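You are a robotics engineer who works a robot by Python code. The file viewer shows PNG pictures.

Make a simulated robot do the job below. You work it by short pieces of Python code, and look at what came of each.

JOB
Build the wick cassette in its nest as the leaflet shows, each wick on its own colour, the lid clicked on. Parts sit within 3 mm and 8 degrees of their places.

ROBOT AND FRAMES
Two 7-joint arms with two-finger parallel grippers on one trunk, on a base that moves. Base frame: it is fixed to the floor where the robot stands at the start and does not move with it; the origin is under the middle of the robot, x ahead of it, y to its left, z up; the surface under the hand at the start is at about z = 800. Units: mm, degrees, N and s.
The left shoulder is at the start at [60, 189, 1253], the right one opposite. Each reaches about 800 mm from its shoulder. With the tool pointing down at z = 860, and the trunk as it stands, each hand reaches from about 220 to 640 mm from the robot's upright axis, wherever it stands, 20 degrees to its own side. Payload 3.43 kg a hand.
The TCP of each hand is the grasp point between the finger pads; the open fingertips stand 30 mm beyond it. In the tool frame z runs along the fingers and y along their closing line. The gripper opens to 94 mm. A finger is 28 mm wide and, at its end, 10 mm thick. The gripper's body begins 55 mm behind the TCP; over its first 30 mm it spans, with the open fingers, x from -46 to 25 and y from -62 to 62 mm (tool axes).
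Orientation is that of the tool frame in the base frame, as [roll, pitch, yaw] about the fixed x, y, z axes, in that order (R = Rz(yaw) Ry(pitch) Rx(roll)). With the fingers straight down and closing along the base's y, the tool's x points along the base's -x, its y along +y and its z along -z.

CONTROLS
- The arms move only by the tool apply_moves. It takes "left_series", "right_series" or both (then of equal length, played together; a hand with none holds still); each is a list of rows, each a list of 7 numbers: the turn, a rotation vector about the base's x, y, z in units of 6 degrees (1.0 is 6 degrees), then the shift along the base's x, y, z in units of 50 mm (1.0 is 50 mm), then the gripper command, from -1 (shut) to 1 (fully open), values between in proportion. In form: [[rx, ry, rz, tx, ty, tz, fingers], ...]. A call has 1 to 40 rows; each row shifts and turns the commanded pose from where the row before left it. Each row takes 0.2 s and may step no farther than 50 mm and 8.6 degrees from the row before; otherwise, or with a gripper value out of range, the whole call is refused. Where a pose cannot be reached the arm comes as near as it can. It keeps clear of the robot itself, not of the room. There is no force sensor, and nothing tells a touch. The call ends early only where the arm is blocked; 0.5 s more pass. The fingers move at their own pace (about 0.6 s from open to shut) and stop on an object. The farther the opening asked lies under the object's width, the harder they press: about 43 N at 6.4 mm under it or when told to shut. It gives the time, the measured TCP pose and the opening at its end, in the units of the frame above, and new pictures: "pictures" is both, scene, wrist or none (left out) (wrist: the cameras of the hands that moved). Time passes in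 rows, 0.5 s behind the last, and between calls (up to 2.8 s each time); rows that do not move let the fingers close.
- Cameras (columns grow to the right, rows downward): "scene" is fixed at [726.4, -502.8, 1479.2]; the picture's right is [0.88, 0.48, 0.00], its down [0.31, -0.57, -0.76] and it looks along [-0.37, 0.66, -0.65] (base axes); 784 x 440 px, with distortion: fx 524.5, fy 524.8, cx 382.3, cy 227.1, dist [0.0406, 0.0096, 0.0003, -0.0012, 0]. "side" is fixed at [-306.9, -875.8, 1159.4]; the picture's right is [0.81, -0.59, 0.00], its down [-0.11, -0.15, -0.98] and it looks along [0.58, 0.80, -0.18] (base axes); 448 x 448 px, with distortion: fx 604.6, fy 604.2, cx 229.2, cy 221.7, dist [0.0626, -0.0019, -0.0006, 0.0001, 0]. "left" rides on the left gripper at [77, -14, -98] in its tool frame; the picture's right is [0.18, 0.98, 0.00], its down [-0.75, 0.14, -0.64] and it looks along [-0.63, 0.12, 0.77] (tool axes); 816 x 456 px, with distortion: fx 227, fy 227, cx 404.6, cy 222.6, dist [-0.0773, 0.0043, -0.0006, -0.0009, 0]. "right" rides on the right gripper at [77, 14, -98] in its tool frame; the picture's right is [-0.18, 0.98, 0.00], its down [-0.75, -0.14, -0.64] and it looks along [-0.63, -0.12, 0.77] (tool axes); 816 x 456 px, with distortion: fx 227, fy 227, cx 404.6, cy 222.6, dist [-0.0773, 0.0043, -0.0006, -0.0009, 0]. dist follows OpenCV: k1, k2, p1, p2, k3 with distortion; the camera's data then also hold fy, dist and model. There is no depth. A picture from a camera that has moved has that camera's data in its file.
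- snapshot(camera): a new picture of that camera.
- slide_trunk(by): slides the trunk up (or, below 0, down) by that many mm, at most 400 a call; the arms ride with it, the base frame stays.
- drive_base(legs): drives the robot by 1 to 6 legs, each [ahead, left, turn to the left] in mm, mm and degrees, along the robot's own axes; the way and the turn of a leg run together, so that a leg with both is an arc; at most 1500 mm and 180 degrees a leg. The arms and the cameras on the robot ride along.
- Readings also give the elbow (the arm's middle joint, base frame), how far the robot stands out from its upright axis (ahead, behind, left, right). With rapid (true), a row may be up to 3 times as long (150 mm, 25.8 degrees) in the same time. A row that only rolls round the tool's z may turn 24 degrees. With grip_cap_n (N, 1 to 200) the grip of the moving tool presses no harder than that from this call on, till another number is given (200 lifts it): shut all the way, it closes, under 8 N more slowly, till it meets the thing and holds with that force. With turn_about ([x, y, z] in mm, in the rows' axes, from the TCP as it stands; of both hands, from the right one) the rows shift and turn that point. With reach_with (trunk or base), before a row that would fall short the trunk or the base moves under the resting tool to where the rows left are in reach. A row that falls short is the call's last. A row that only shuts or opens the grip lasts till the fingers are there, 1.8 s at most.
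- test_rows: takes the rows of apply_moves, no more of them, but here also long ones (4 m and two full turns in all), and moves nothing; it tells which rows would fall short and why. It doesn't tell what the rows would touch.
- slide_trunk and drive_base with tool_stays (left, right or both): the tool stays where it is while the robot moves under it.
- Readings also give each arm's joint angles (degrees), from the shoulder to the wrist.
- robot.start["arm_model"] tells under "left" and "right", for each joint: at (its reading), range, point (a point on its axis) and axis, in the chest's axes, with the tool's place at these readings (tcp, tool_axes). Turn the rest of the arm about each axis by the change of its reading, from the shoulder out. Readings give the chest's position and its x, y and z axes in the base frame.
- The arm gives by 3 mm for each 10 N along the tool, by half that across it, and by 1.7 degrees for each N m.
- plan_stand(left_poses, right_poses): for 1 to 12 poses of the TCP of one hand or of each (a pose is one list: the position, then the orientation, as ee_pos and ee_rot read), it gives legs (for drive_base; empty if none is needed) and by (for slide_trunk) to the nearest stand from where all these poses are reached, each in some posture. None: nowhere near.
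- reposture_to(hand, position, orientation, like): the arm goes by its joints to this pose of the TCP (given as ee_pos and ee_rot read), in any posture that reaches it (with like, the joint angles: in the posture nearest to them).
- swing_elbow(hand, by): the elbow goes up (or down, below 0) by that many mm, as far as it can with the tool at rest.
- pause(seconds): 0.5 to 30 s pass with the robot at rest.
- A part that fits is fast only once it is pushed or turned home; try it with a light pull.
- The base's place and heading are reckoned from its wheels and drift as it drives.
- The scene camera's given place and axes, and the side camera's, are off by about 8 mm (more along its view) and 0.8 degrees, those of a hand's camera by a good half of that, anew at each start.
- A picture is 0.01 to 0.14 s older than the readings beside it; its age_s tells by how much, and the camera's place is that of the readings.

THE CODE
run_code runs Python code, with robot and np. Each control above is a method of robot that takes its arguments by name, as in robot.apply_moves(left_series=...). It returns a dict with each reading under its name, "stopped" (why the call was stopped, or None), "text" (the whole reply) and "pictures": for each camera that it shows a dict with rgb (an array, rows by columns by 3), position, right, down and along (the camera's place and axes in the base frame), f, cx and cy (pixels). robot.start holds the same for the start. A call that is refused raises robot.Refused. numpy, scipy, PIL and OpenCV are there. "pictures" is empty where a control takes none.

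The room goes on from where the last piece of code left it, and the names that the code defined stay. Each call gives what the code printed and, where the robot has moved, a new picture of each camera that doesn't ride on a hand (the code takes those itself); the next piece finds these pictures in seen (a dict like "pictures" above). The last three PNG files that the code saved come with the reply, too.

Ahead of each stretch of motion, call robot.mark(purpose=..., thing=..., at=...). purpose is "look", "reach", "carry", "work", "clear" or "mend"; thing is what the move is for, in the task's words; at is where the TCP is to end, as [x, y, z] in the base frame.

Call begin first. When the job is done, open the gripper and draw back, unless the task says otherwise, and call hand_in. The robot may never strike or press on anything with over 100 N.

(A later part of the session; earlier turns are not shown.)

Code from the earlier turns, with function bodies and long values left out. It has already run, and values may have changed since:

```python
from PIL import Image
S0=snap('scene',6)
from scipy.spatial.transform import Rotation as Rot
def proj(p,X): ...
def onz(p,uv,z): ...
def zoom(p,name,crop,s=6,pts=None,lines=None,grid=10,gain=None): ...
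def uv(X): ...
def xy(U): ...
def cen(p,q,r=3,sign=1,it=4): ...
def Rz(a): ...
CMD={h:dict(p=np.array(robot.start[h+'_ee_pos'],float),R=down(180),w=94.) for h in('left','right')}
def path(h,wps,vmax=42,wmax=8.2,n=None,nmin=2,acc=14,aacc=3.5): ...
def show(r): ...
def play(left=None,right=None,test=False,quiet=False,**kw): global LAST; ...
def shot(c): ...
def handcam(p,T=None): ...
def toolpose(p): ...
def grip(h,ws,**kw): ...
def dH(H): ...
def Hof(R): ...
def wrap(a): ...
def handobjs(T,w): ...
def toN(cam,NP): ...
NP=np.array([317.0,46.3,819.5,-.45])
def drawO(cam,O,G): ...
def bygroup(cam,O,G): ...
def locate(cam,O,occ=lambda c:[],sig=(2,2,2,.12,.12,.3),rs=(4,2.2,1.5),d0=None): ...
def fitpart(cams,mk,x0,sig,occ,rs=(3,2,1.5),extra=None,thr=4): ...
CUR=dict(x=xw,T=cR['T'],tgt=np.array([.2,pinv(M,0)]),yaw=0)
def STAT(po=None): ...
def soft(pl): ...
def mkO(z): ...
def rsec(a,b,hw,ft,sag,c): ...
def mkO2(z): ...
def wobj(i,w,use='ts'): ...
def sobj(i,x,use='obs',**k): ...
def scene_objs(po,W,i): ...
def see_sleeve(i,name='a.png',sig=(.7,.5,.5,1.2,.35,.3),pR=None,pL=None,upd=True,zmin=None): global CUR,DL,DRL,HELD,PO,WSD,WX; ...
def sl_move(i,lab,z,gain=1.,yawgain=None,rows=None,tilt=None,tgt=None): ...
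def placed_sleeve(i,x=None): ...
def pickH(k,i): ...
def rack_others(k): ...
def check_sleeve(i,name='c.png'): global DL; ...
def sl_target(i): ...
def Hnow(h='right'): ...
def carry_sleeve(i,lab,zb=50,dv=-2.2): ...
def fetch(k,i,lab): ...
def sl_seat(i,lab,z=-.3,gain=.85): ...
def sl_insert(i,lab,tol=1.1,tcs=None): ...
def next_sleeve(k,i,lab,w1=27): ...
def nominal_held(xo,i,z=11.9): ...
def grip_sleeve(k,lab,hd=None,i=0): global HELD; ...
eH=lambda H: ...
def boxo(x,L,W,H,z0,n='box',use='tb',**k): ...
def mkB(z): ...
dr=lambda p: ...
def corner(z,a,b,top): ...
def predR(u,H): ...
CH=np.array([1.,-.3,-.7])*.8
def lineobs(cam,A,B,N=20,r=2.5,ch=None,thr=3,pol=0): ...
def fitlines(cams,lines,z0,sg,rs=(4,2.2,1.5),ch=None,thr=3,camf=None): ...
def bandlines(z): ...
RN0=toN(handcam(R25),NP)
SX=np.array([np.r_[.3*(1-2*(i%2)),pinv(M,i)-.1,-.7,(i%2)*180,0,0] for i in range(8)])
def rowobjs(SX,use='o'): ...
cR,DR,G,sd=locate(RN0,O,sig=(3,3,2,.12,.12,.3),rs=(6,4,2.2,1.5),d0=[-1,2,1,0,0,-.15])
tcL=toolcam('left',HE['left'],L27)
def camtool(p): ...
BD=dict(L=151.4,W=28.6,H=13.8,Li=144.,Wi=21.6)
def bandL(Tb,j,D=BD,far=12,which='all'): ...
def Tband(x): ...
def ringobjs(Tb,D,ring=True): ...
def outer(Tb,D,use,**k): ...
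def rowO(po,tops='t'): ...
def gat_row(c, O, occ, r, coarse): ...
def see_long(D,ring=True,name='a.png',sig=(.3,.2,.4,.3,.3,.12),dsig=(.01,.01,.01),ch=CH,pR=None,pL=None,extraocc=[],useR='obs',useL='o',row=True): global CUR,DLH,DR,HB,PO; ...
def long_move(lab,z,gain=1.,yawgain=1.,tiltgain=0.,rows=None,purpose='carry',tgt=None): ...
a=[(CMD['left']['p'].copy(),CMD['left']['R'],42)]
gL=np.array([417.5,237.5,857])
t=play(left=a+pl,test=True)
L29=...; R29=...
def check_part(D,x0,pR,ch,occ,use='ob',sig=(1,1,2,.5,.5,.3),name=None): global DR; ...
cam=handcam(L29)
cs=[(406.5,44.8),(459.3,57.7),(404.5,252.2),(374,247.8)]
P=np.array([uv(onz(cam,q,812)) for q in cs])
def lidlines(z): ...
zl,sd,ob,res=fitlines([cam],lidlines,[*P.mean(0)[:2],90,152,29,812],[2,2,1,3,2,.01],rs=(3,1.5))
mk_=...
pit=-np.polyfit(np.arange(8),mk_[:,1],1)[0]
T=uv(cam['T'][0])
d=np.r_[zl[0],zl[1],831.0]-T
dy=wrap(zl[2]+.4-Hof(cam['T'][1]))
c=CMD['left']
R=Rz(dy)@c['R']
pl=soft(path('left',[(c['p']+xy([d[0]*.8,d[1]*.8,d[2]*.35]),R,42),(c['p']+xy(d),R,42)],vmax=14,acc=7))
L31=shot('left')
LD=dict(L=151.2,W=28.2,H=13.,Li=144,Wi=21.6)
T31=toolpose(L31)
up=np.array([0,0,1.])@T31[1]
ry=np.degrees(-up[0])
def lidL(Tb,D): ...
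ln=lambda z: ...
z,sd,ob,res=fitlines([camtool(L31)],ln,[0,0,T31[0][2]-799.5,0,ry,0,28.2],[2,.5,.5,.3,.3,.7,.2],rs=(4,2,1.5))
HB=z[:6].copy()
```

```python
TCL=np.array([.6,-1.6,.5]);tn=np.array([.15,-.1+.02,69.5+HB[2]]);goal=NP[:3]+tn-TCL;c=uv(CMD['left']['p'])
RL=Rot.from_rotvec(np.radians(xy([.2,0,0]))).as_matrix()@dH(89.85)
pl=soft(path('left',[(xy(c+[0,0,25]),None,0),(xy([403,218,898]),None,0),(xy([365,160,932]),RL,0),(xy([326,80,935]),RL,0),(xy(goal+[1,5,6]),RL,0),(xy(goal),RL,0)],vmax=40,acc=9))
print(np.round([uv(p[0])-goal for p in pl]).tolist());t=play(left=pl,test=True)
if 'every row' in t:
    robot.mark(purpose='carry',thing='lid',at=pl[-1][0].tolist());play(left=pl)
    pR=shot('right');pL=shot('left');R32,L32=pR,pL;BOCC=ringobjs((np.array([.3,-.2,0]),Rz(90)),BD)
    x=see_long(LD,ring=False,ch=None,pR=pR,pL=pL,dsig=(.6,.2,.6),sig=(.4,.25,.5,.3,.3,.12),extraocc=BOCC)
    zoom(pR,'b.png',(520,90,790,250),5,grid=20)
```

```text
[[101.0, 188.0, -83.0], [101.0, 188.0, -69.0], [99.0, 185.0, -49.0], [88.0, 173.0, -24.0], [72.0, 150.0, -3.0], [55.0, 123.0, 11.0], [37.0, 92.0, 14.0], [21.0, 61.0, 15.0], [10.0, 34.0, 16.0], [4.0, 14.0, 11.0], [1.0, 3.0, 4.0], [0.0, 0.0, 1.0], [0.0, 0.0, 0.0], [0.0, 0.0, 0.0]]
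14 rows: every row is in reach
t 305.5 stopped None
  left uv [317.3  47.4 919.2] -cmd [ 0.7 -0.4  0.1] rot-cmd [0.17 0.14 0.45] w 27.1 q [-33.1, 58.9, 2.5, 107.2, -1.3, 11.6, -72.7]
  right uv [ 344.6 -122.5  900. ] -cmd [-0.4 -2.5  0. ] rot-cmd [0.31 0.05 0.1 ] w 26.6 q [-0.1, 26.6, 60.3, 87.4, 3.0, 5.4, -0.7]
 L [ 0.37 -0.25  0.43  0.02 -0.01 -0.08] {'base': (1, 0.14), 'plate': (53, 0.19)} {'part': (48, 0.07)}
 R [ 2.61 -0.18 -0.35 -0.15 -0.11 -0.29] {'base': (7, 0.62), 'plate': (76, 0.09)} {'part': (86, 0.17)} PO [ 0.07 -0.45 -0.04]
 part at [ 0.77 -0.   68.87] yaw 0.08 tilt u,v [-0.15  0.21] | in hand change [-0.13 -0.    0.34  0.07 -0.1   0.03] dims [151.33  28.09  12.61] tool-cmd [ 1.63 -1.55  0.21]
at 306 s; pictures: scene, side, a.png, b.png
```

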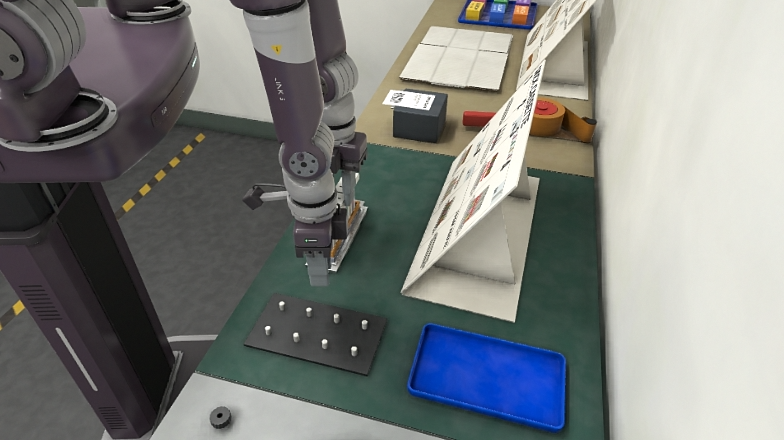

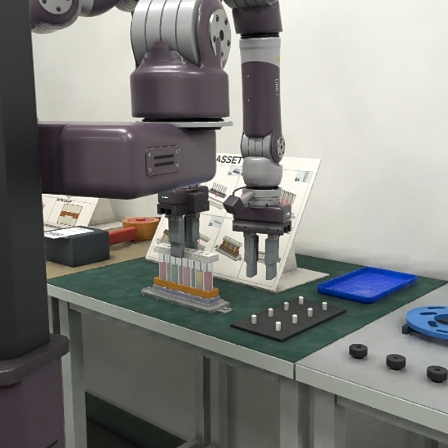

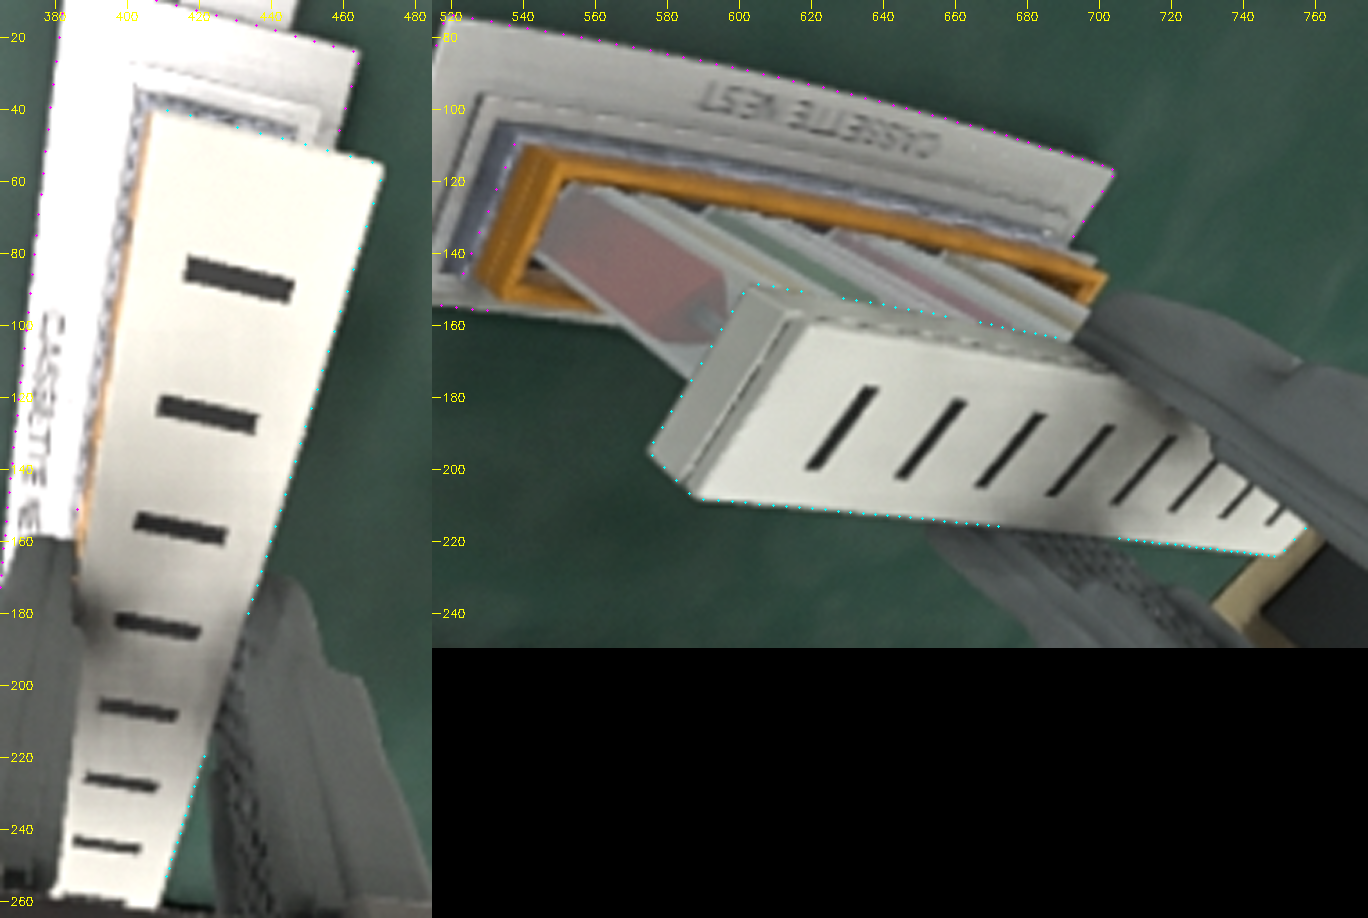

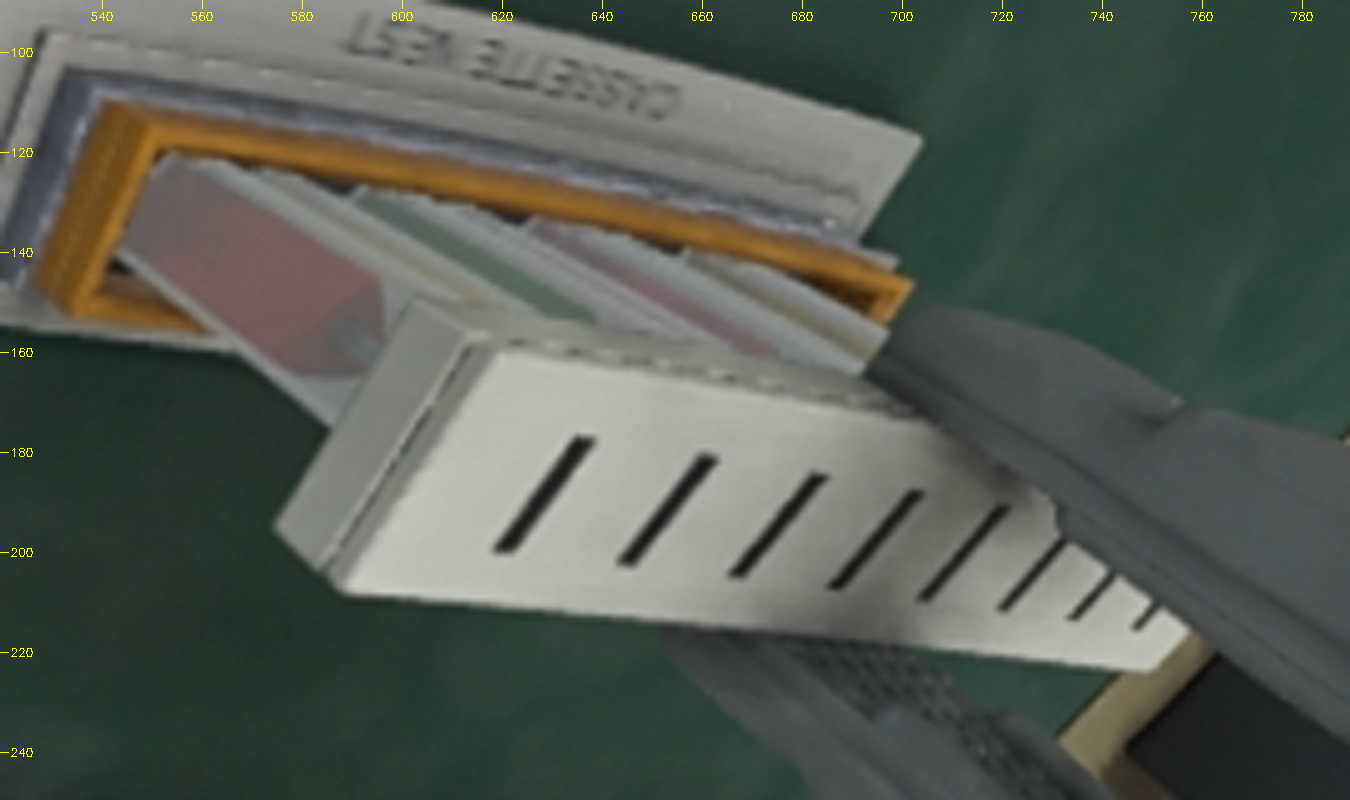

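```python
long_move('lid',62.0,gain=.8,yawgain=0,rows=[(1,.08),(1,.35),(1,.68),(1,1)],tgt=[0,-.1])
x=see_long(LD,ring=False,ch=None,sig=(.4,.2,.6,.3,.6,.12),extraocc=BOCC)
```

```text
move [-0.62 -0.07 -6.87] yaw -0.0 tilt [ 0. -0.]
 L [ 0.45 -0.12  0.94  0.04  0.01 -0.07] {'plate': (51, 0.19)} {'part': (50, 0.08)}
 R [ 2.59 -0.21 -0.4  -0.16 -0.12 -0.28] {'base': (7, 0.75), 'plate': (76, 0.09)} {'part': (82, 0.13)} PO [ 0.07 -0.44 -0.04]
 part at [ 0.01 -0.05 62.39] yaw 0.08 tilt u,v [-0.16  0.24] | in hand change [-0.01  0.03  0.22  0.07  0.02  0.  ] dims [151.33  28.09  12.61] tool-cmd [ 1.43 -1.5   0.82]
at 307 s; pictures: scene, side, a.png
```

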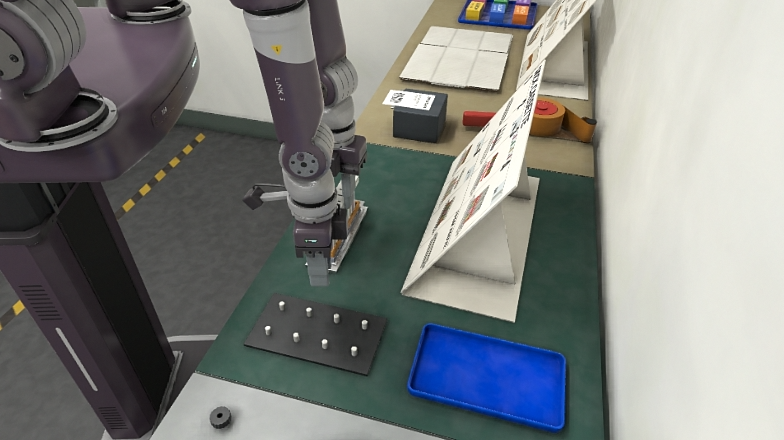

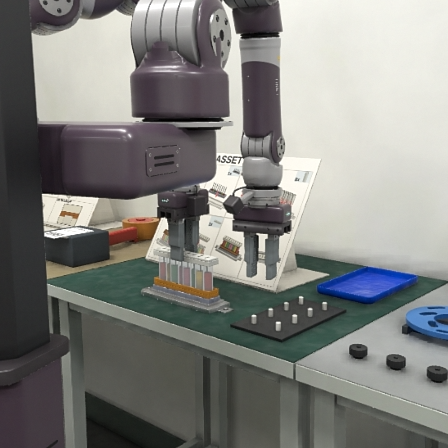

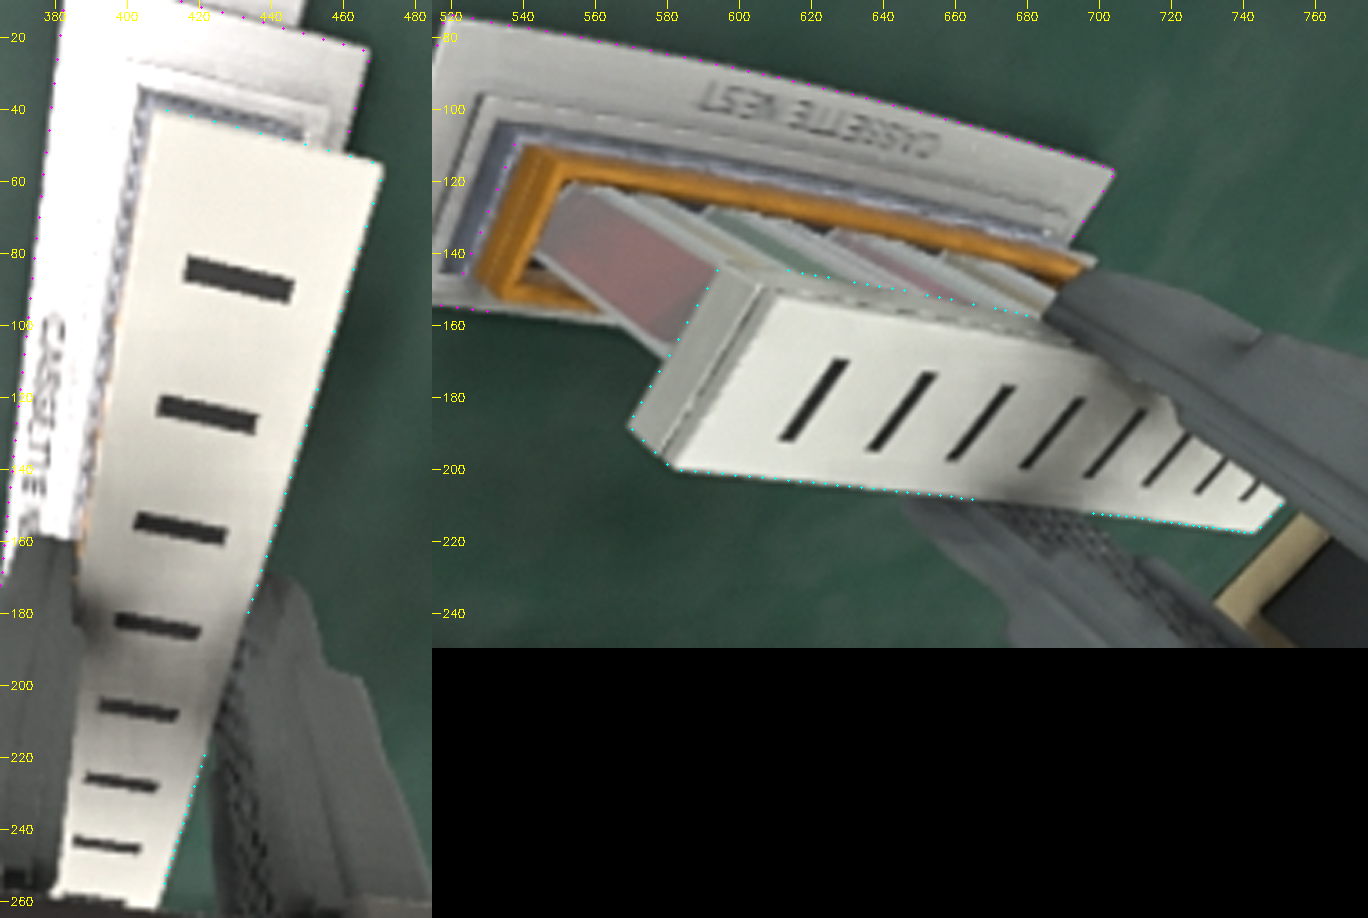

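```python
r=long_move('lid',51.5,gain=0,yawgain=0,rows=[(0,f) for f in(.15,.33,.5,.68,.85,1)],purpose='work');print(r['stopped']);show(r)
x=see_long(LD,ring=False,ch=None,sig=(.4,.2,1.5,.3,.6,.12),extraocc=BOCC)
```

```text
move [  0.     0.   -10.89] yaw -0.0 tilt [ 0. -0.]
None
t 308.1 stopped None
  left uv [317.3  48.  908.1] -cmd [1.4 0.2 6.7] rot-cmd [0.17 0.14 0.45] w 27.1 q [-33.0, 60.8, 2.9, 105.7, -1.1, 10.7, -73.0]
  right uv [ 344.3 -122.4  900.8] -cmd [-0.7 -2.4  0.8] rot-cmd [0.31 0.05 0.1 ] w 26.6 q [-0.1, 26.9, 60.2, 87.2, 3.0, 5.5, -0.7]
 L [-0.3  -0.83  1.18  0.02  0.03 -0.01] {'plate': (49, 0.17)} {'part': (50, 0.09)}
 R [ 2.07 -0.15 -0.35 -0.17 -0.12 -0.28] {'base': (6, 0.72), 'plate': (76, 0.07)} {'part': (83, 0.16)} PO [ 0.12 -0.43 -0.05]
 part at [-0.01  0.05 57.72] yaw 0.11 tilt u,v [-0.19  0.29] | in hand change [ 0.    0.05  0.2   0.04 -0.06 -0.02] dims [151.33  28.09  12.61] tool-cmd [ 1.36 -1.42  7.24]
at 308 s; pictures: scene, side, a.png
```

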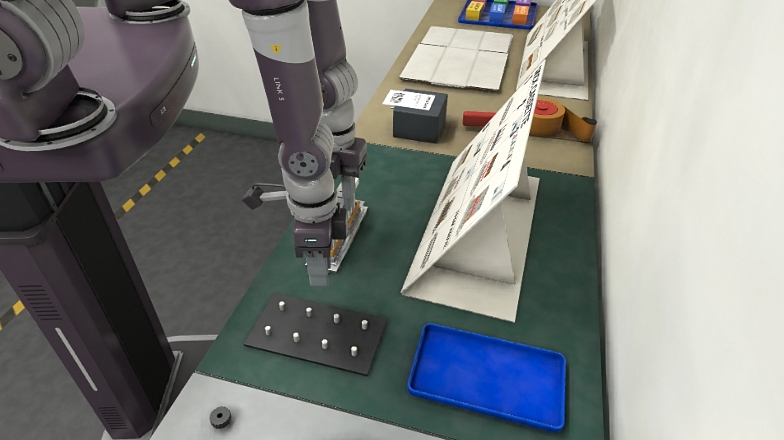

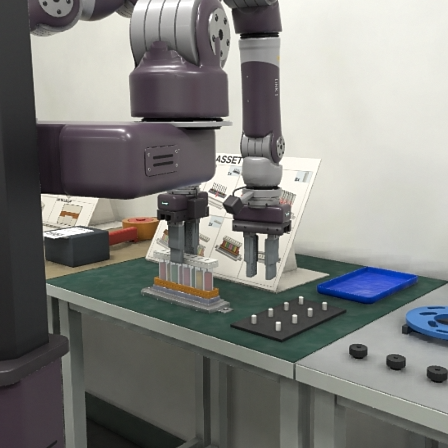

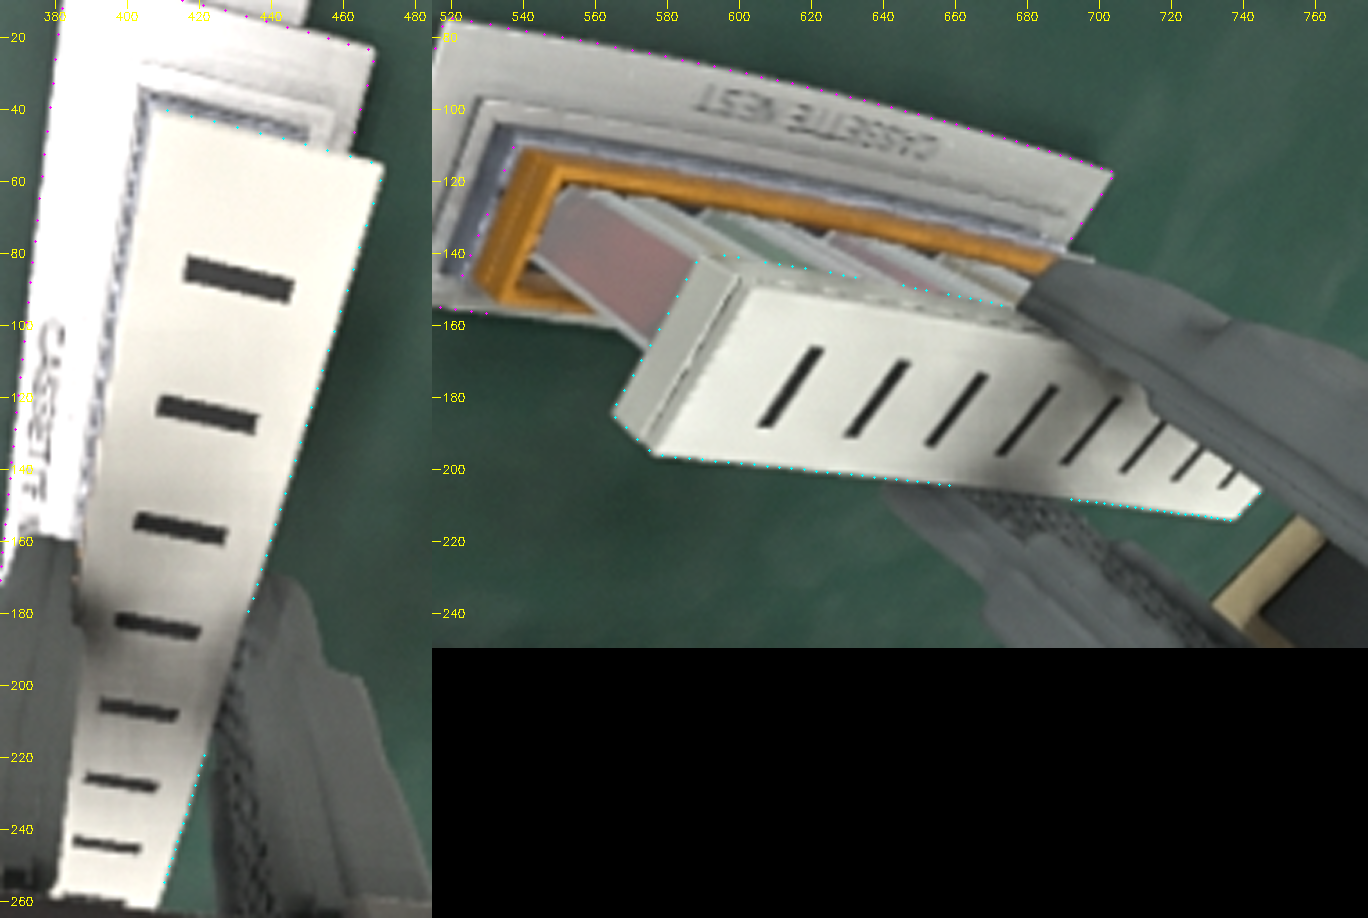

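```python
pl=[(CMD['left']['p']+[0,0,-dz],CMD['left']['R'],0) for dz in(2,4.2)]
robot.mark(purpose='work',thing='lid, pressed home',at=pl[-1][0].tolist());r=play(left=pl)
x=see_long(LD,ring=False,ch=None,sig=(.4,.2,1.5,.3,.6,.12),extraocc=BOCC);R33=shot('right');D33=shot('side')
```

```text
t 308.7 stopped None
  left uv [317.4  47.9 908. ] -cmd [ 1.5  0.1 10.8] rot-cmd [0.2  0.04 0.45] w 27.1 q [-33.0, 60.9, 2.9, 105.5, -1.1, 10.8, -73.0]
  right uv [ 343.  -120.9  899.9] -cmd [-2.  -0.9 -0.1] rot-cmd [ 0.36 -0.04  0.1 ] w 26.6 q [-0.1, 26.9, 60.2, 87.2, 3.0, 5.5, -0.7]
 L [-0.35 -0.76  1.36  0.02  0.03 -0.03] {'plate': (50, 0.15)} {'part': (49, 0.11)}
 R [ 1.45 -0.08 -0.18 -0.17 -0.13 -0.29] {'base': (6, 0.74), 'plate': (76, 0.09)} {'part': (81, 0.15)} PO [ 0.18 -0.43 -0.05]
 part at [ 0.12  0.02 57.55] yaw 0.10 tilt u,v [-0.23  0.26] | in hand change [ 0.01  0.07  0.3   0.05 -0.05 -0.01] dims [151.33  28.09  12.61] tool-cmd [ 1.38 -1.47 11.57]
at 309 s; pictures: scene, side, a.png
```

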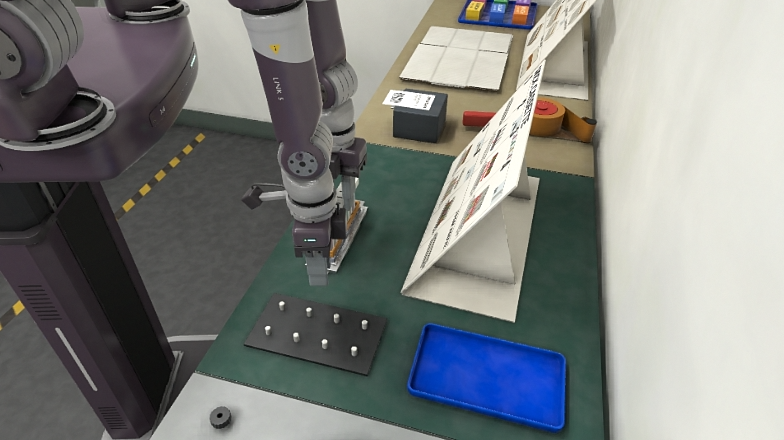

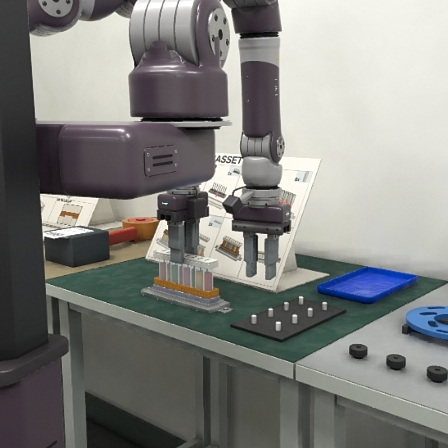

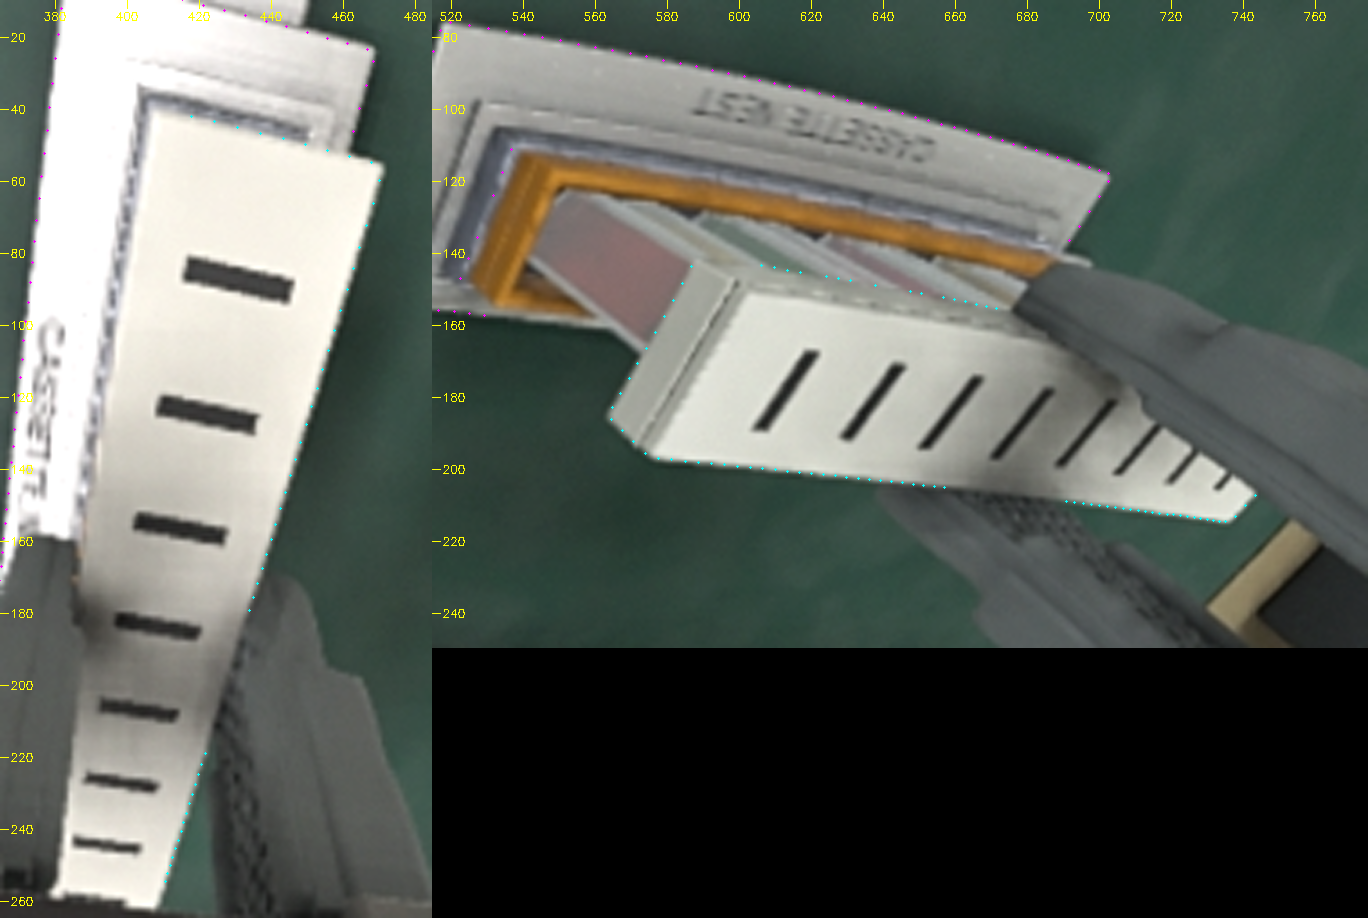

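```python
pl=[(CMD['left']['p']+[0,0,dz],CMD['left']['R'],0) for dz in(4,8.5,11.3,12.5,13.0)]
robot.mark(purpose='work',thing='lid, light pull to check the click',at=pl[-1][0].tolist());r=play(left=pl)
x=see_long(LD,ring=False,ch=None,sig=(.4,.2,1.5,.3,.6,.12),extraocc=BOCC);R34=shot('right');D34=shot('side')
lidocc=ringobjs(CUR['Tb'],LD,False)+handobjs(CUR['T'],27)
xb2,cR=check_part(BD,[0.4,-.1,1,-.3,0,0],R34,CH,rowobjs(SX,'')+lidocc,sig=(.3,.3,3,.3,.3,.3))
Image.fromarray(np.hstack([zoom(p,None,(505,85,580,170),8,gain=(20,1.4)) for p in(R32,R34)])).save('b.png')
Image.fromarray(np.vstack([zoom(p,None,(135,240,240,315),6) for p in(D33,D34)])).save('c.png')
```

```text
t 310.1 stopped None
  left uv [317.7  48.  911.7] -cmd [1.8 0.3 1.5] rot-cmd [0.17 0.14 0.45] w 27.1 q [-33.1, 60.0, 3.2, 106.2, -1.5, 10.6, -72.6]
  right uv [ 344.9 -123.3  900.4] -cmd [-0.1 -3.3  0.4] rot-cmd [0.31 0.05 0.1 ] w 26.6 q [-0.1, 26.5, 60.3, 87.5, 3.0, 5.4, -0.8]
 L [-0.27 -0.49  0.06 -0.01 -0.04 -0.01] {'plate': (50, 0.18)} {'part': (50, 0.08)}
 R [ 2.58 -0.32 -0.03 -0.18 -0.12 -0.29] {'base': (6, 0.78), 'plate': (76, 0.09)} {'part': (84, 0.15)} PO [ 0.08 -0.42 -0.05]
 part at [-0.16  0.39 59.69] yaw 0.16 tilt u,v [-0.16  0.39] | in hand change [-0.    0.01  0.13  0.05  0.1  -0.02] dims [151.33  28.09  12.61] tool-cmd [ 1.14 -1.08  0.85]
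part [ 0.2  -0.06  2.32 -0.23 -0.07  0.  ] sd [0.11 0.25 0.56 0.08 0.29 0.29]
at 310 s; pictures: scene, side, a.png, b.png, c.png
```

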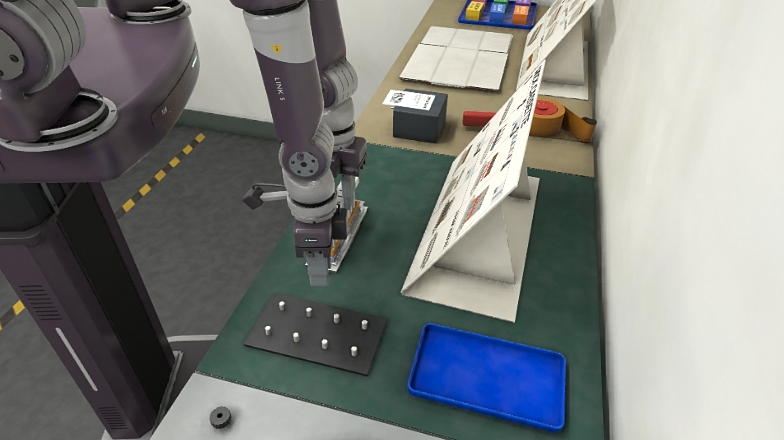

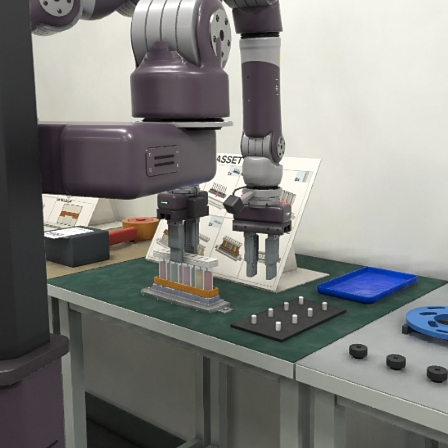

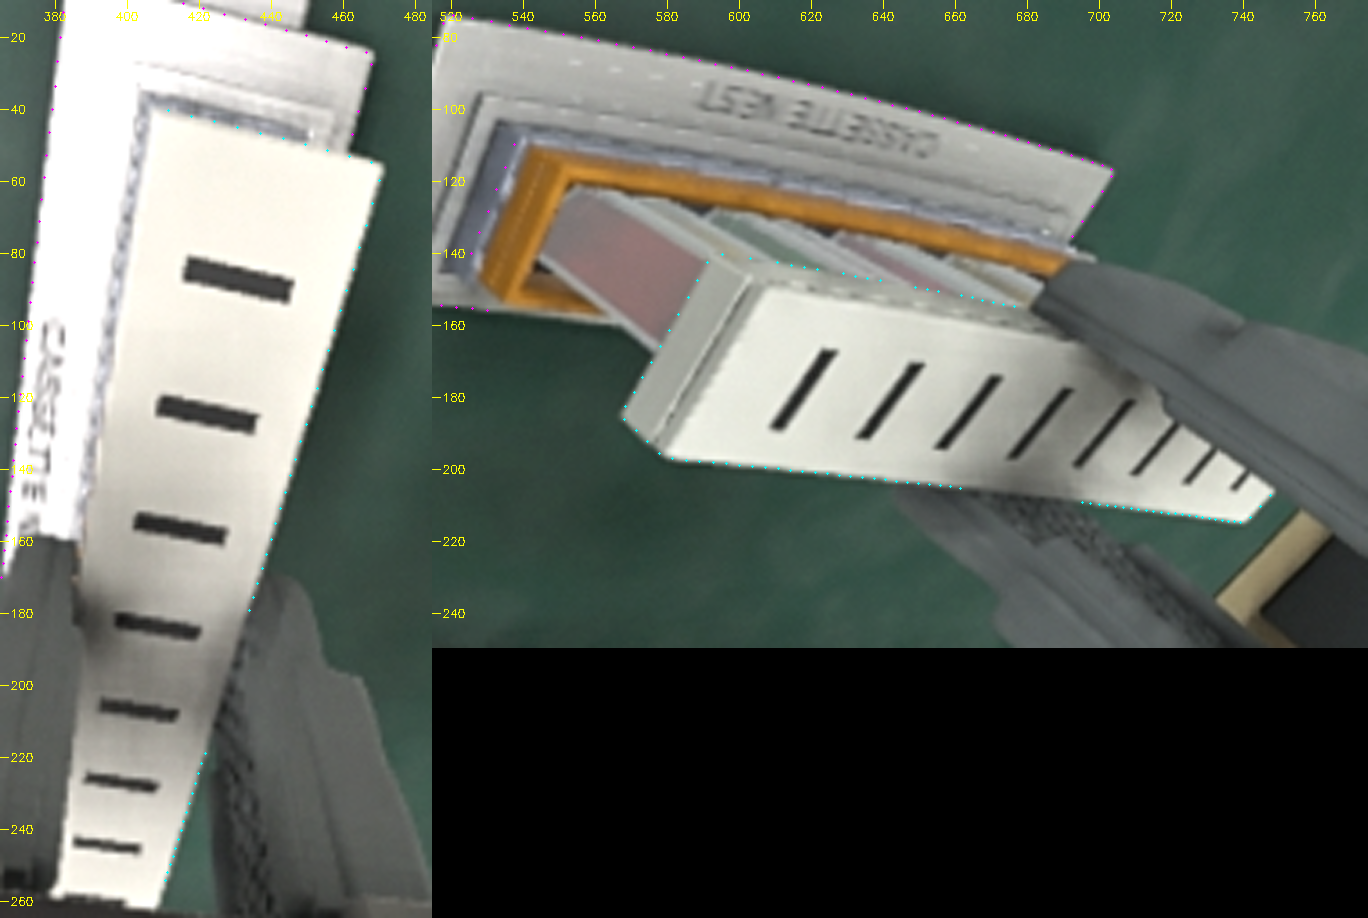

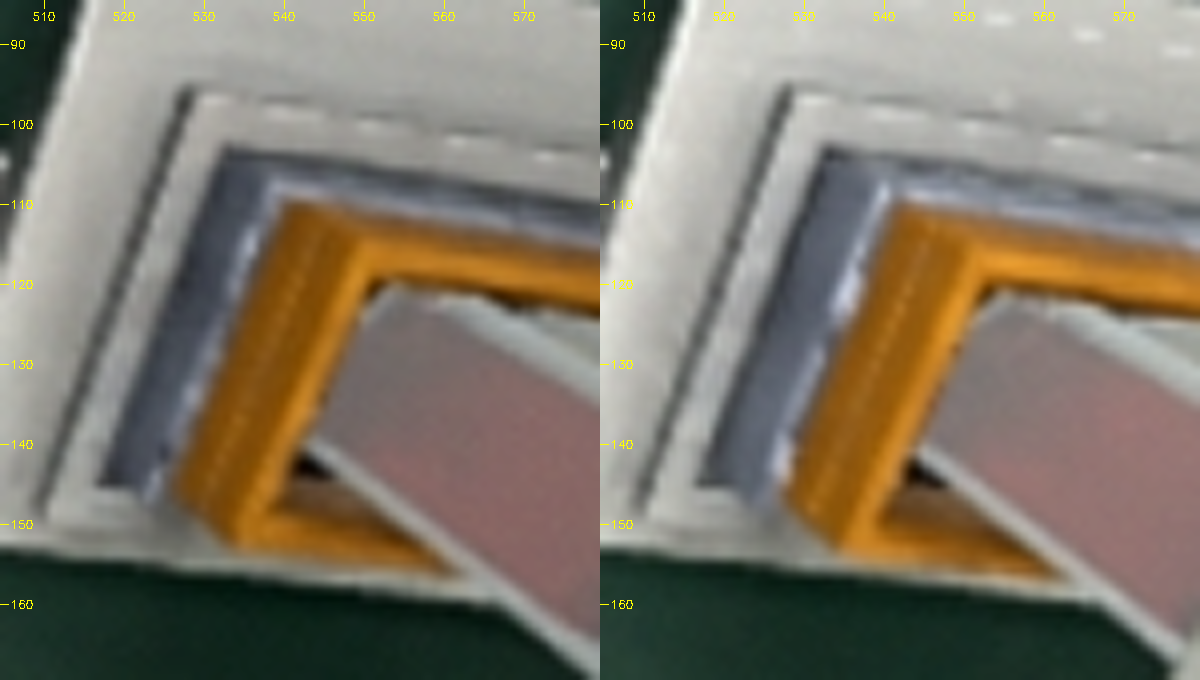

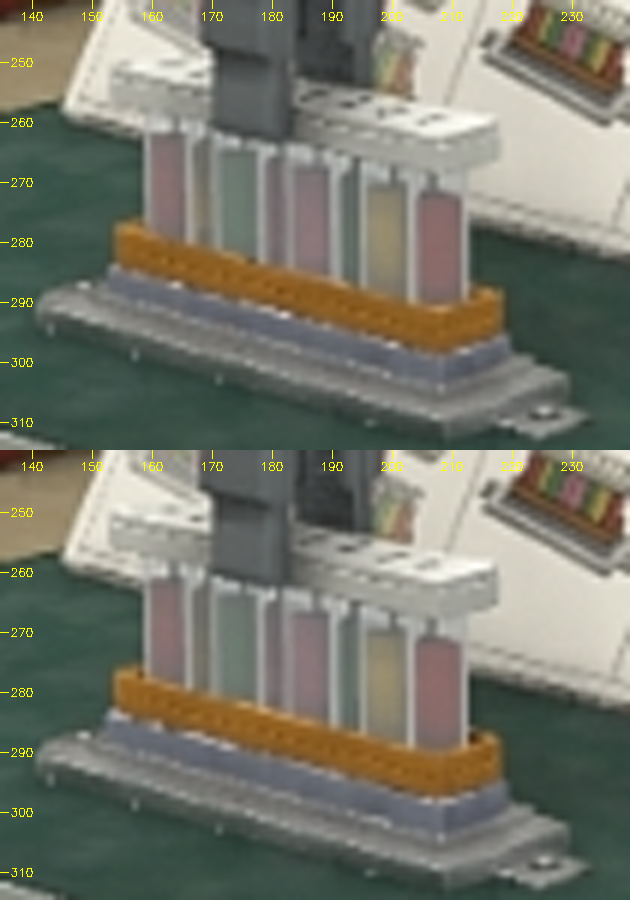

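```python
c=CMD['left'];pl=[(c['p']+[0,0,-dz],c['R'],0) for dz in(1.4,2.5,2.9)]
robot.mark(purpose='carry',thing='cassette, back down in its nest',at=pl[-1][0].tolist());play(left=pl,quiet=True)
xb3,cR=check_part(BD,[0.3,-.1,.5,-.3,0,0],shot('right'),CH,rowobjs(SX,'')+lidocc,sig=(.3,.3,3,.3,.3,.3))
if xb3[2]<1.3:
    c=uv(CMD['left']['p']);a=[(CMD['left']['p'].copy(),CMD['left']['R'],48)];CMD['left']['w']=48
    pl=path('left',[(xy(c+[0,0,26]),None,48),(xy(c+[-8,50,62]),dH(90),75),(xy([285,200,985]),dH(90),94)],vmax=38,acc=10)
    pr=path('right',[(xy([335,-175,935]),None,94)],n=len(pl))
    t=play(left=a+pl,right=[(CMD['right']['p'],CMD['right']['R'],27)]+pr,test=True)
    if 'every row' in t and 'short' not in t:
        robot.mark(purpose='clear',thing='finished cassette',at=pl[-1][0].tolist());play(left=a,quiet=True);play(left=pl,right=pr)
        pR=shot('right');R35=pR;zoom(pR,'a.png',(520,80,780,260),5,grid=20);zoom(shot('side'),'b.png',(130,235,245,320),10);zoom(shot('scene'),'c.png',(290,165,385,290),7)
```

```text
part [ 0.25 -0.02  0.17 -0.26 -0.02 -0.02] sd [0.11 0.25 0.56 0.08 0.29 0.29]
10 rows: every row is in reach
t 313.9 stopped None
  left uv [285.7 197.8 984.1] -cmd [ 0.7 -2.2 -0.9] rot-cmd [0.27 0.16 0.3 ] w 93.4 q [-9.2, 43.3, 5.4, 120.3, -1.8, 10.9, -96.2]
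  right uv [ 335.2 -176.1  935.4] -cmd [ 0.2 -1.1  0.4] rot-cmd [ 0.44  0.23 -0.  ] w 91.4 q [10.4, 16.8, 61.5, 95.5, 4.4, 6.1, -12.6]
at 314 s; pictures: scene, side, a.png, b.png, c.png
```

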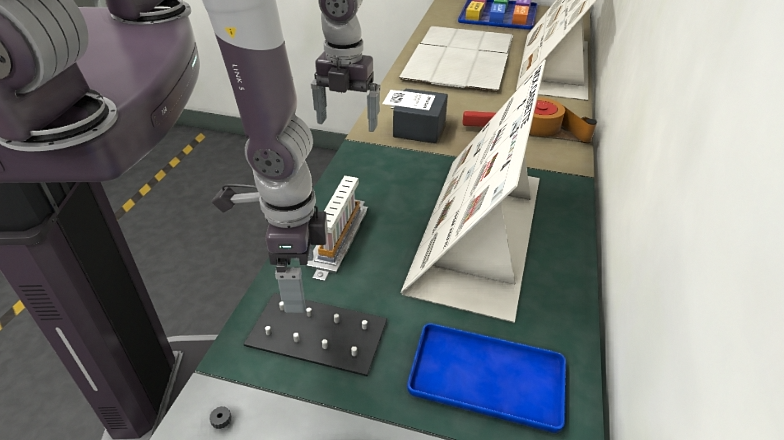

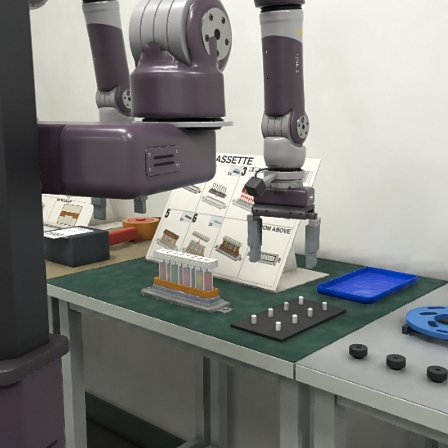

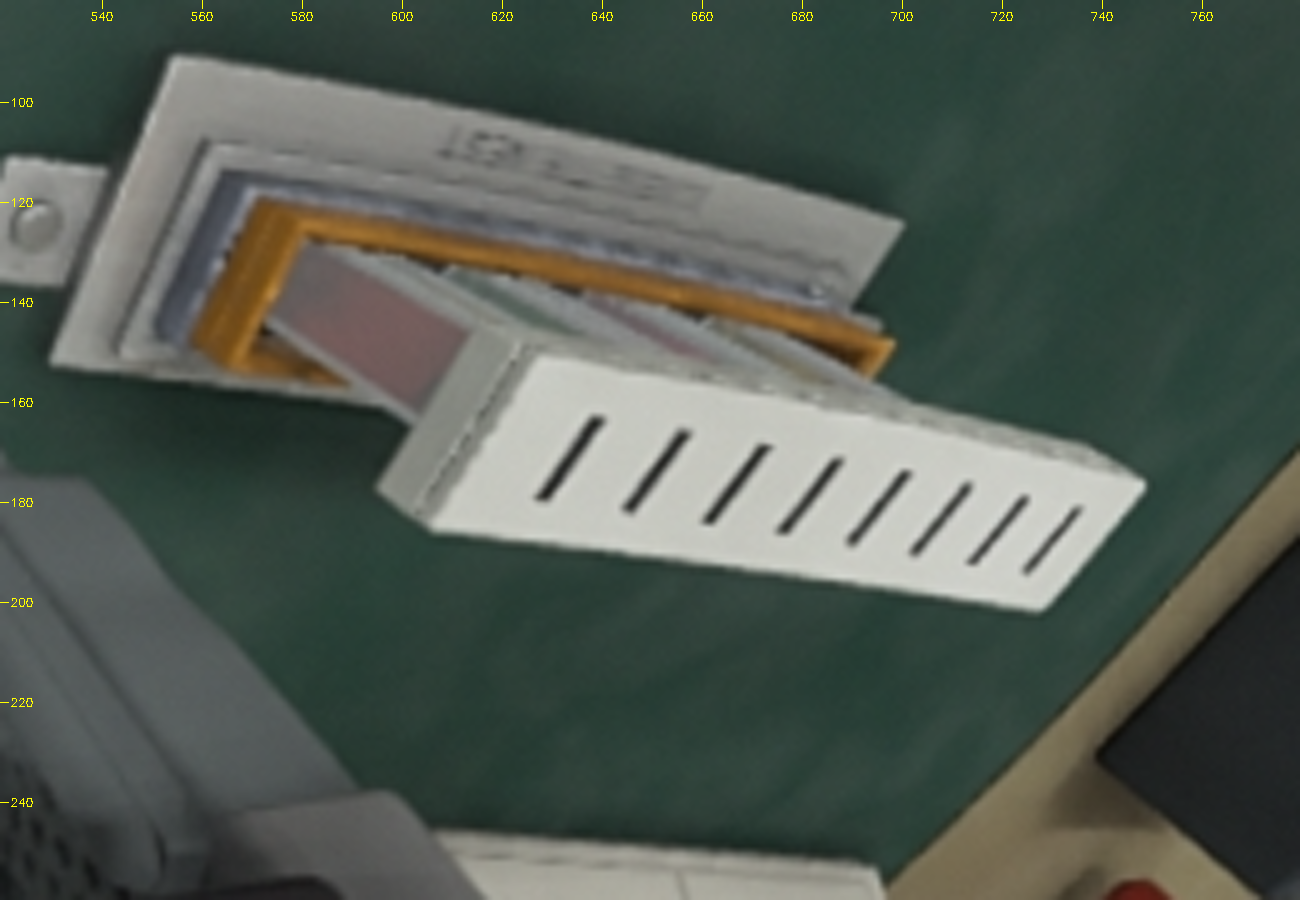

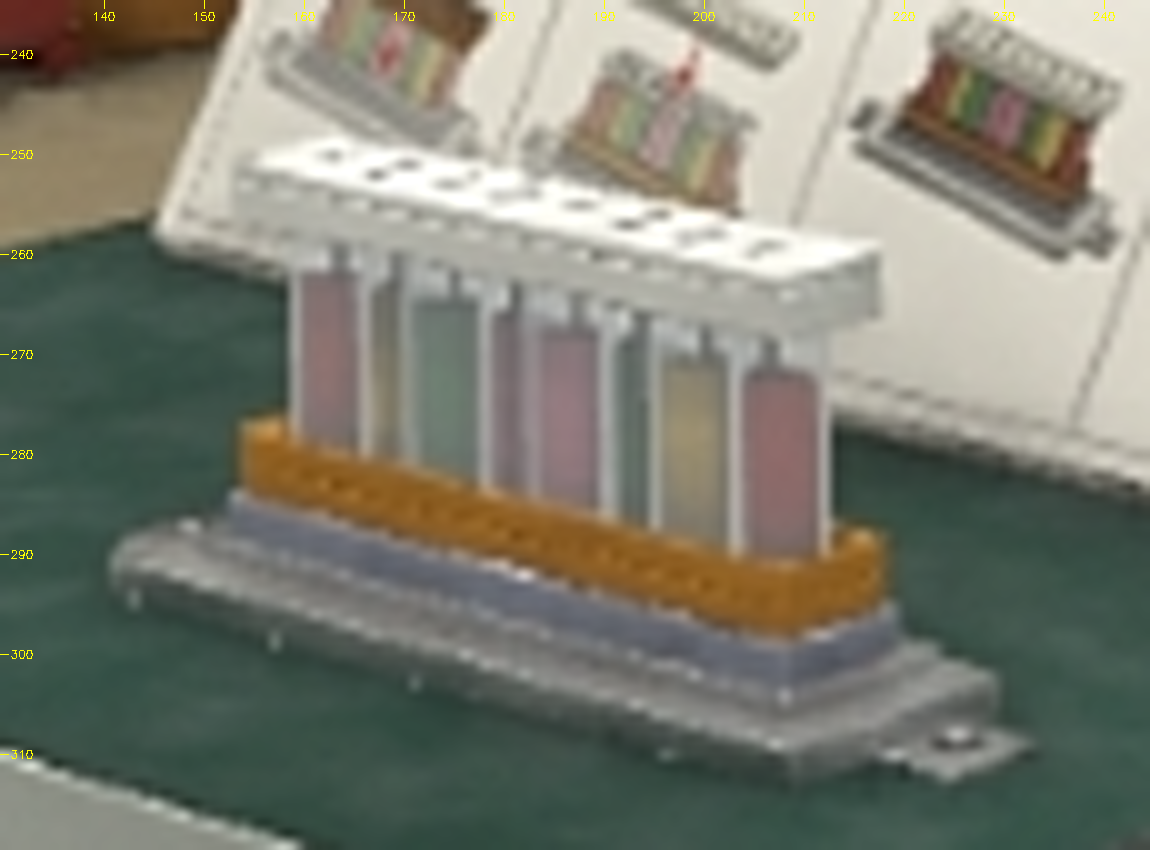

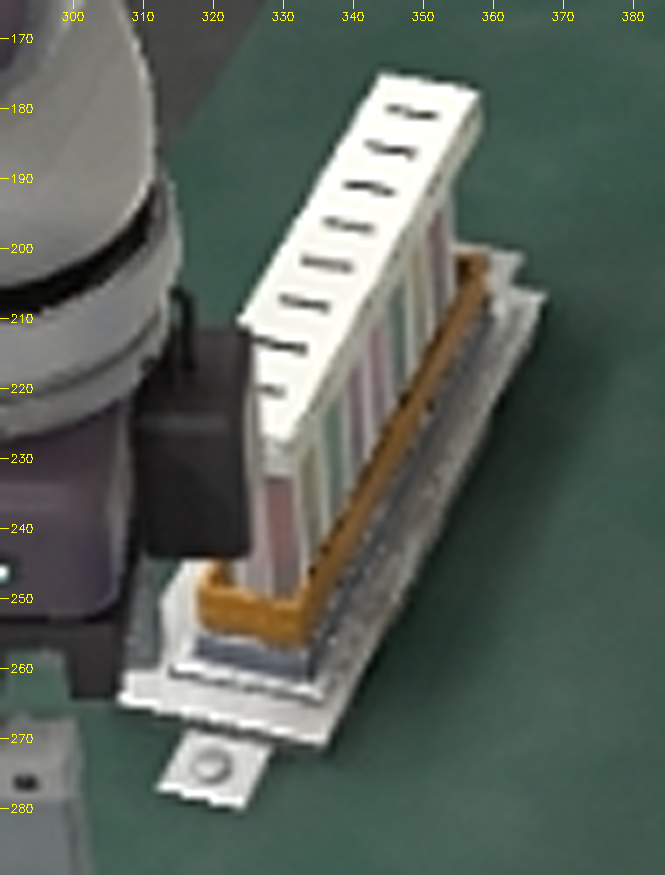

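```python
RN0=toN(handcam(R35),NP);O=STAT()[:2];lid0=ringobjs((np.array([0,0,57.6]),Rz(90)),LD,False)
cR,DR,G,sd=locate(RN0,O,occ=lambda c:rowobjs(SX,'')+BOCC+lid0,sig=(2,2,1.2,.12,.12,.3),rs=(4,2.2,1.5),d0=[2.6,.5,0,0,0,-.28]);print(DR,bygroup(cR,O,G))
xb,_=check_part(BD,[0.3,-.1,.3,-.3,0,0],R35,CH,rowobjs(SX,'')+lid0,sig=(1,1,2,.5,.5,.3))
xl,_=check_part(LD,[0,0,57.6,0,0,0],R35,None,[],sig=(1,1,2,.5,.5,.3),name='a.png')
s=shot('scene');Image.fromarray(np.vstack([S0['rgb'],s['rgb']])).save('b.png')
```

```text
[ 2.88  1.29 -0.74 -0.1  -0.02 -0.21] {'plate': (77, 0.11)}
part [ 0.6   0.37 -0.04 -0.23  0.23 -0.02] sd [0.15 0.65 0.66 0.1  0.24 0.29]
part [ 0.17  0.83 57.09  0.27  0.04  0.04] sd [0.15 0.53 0.36 0.09 0.13 0.28]
at 314 s; pictures: a.png, b.png
```

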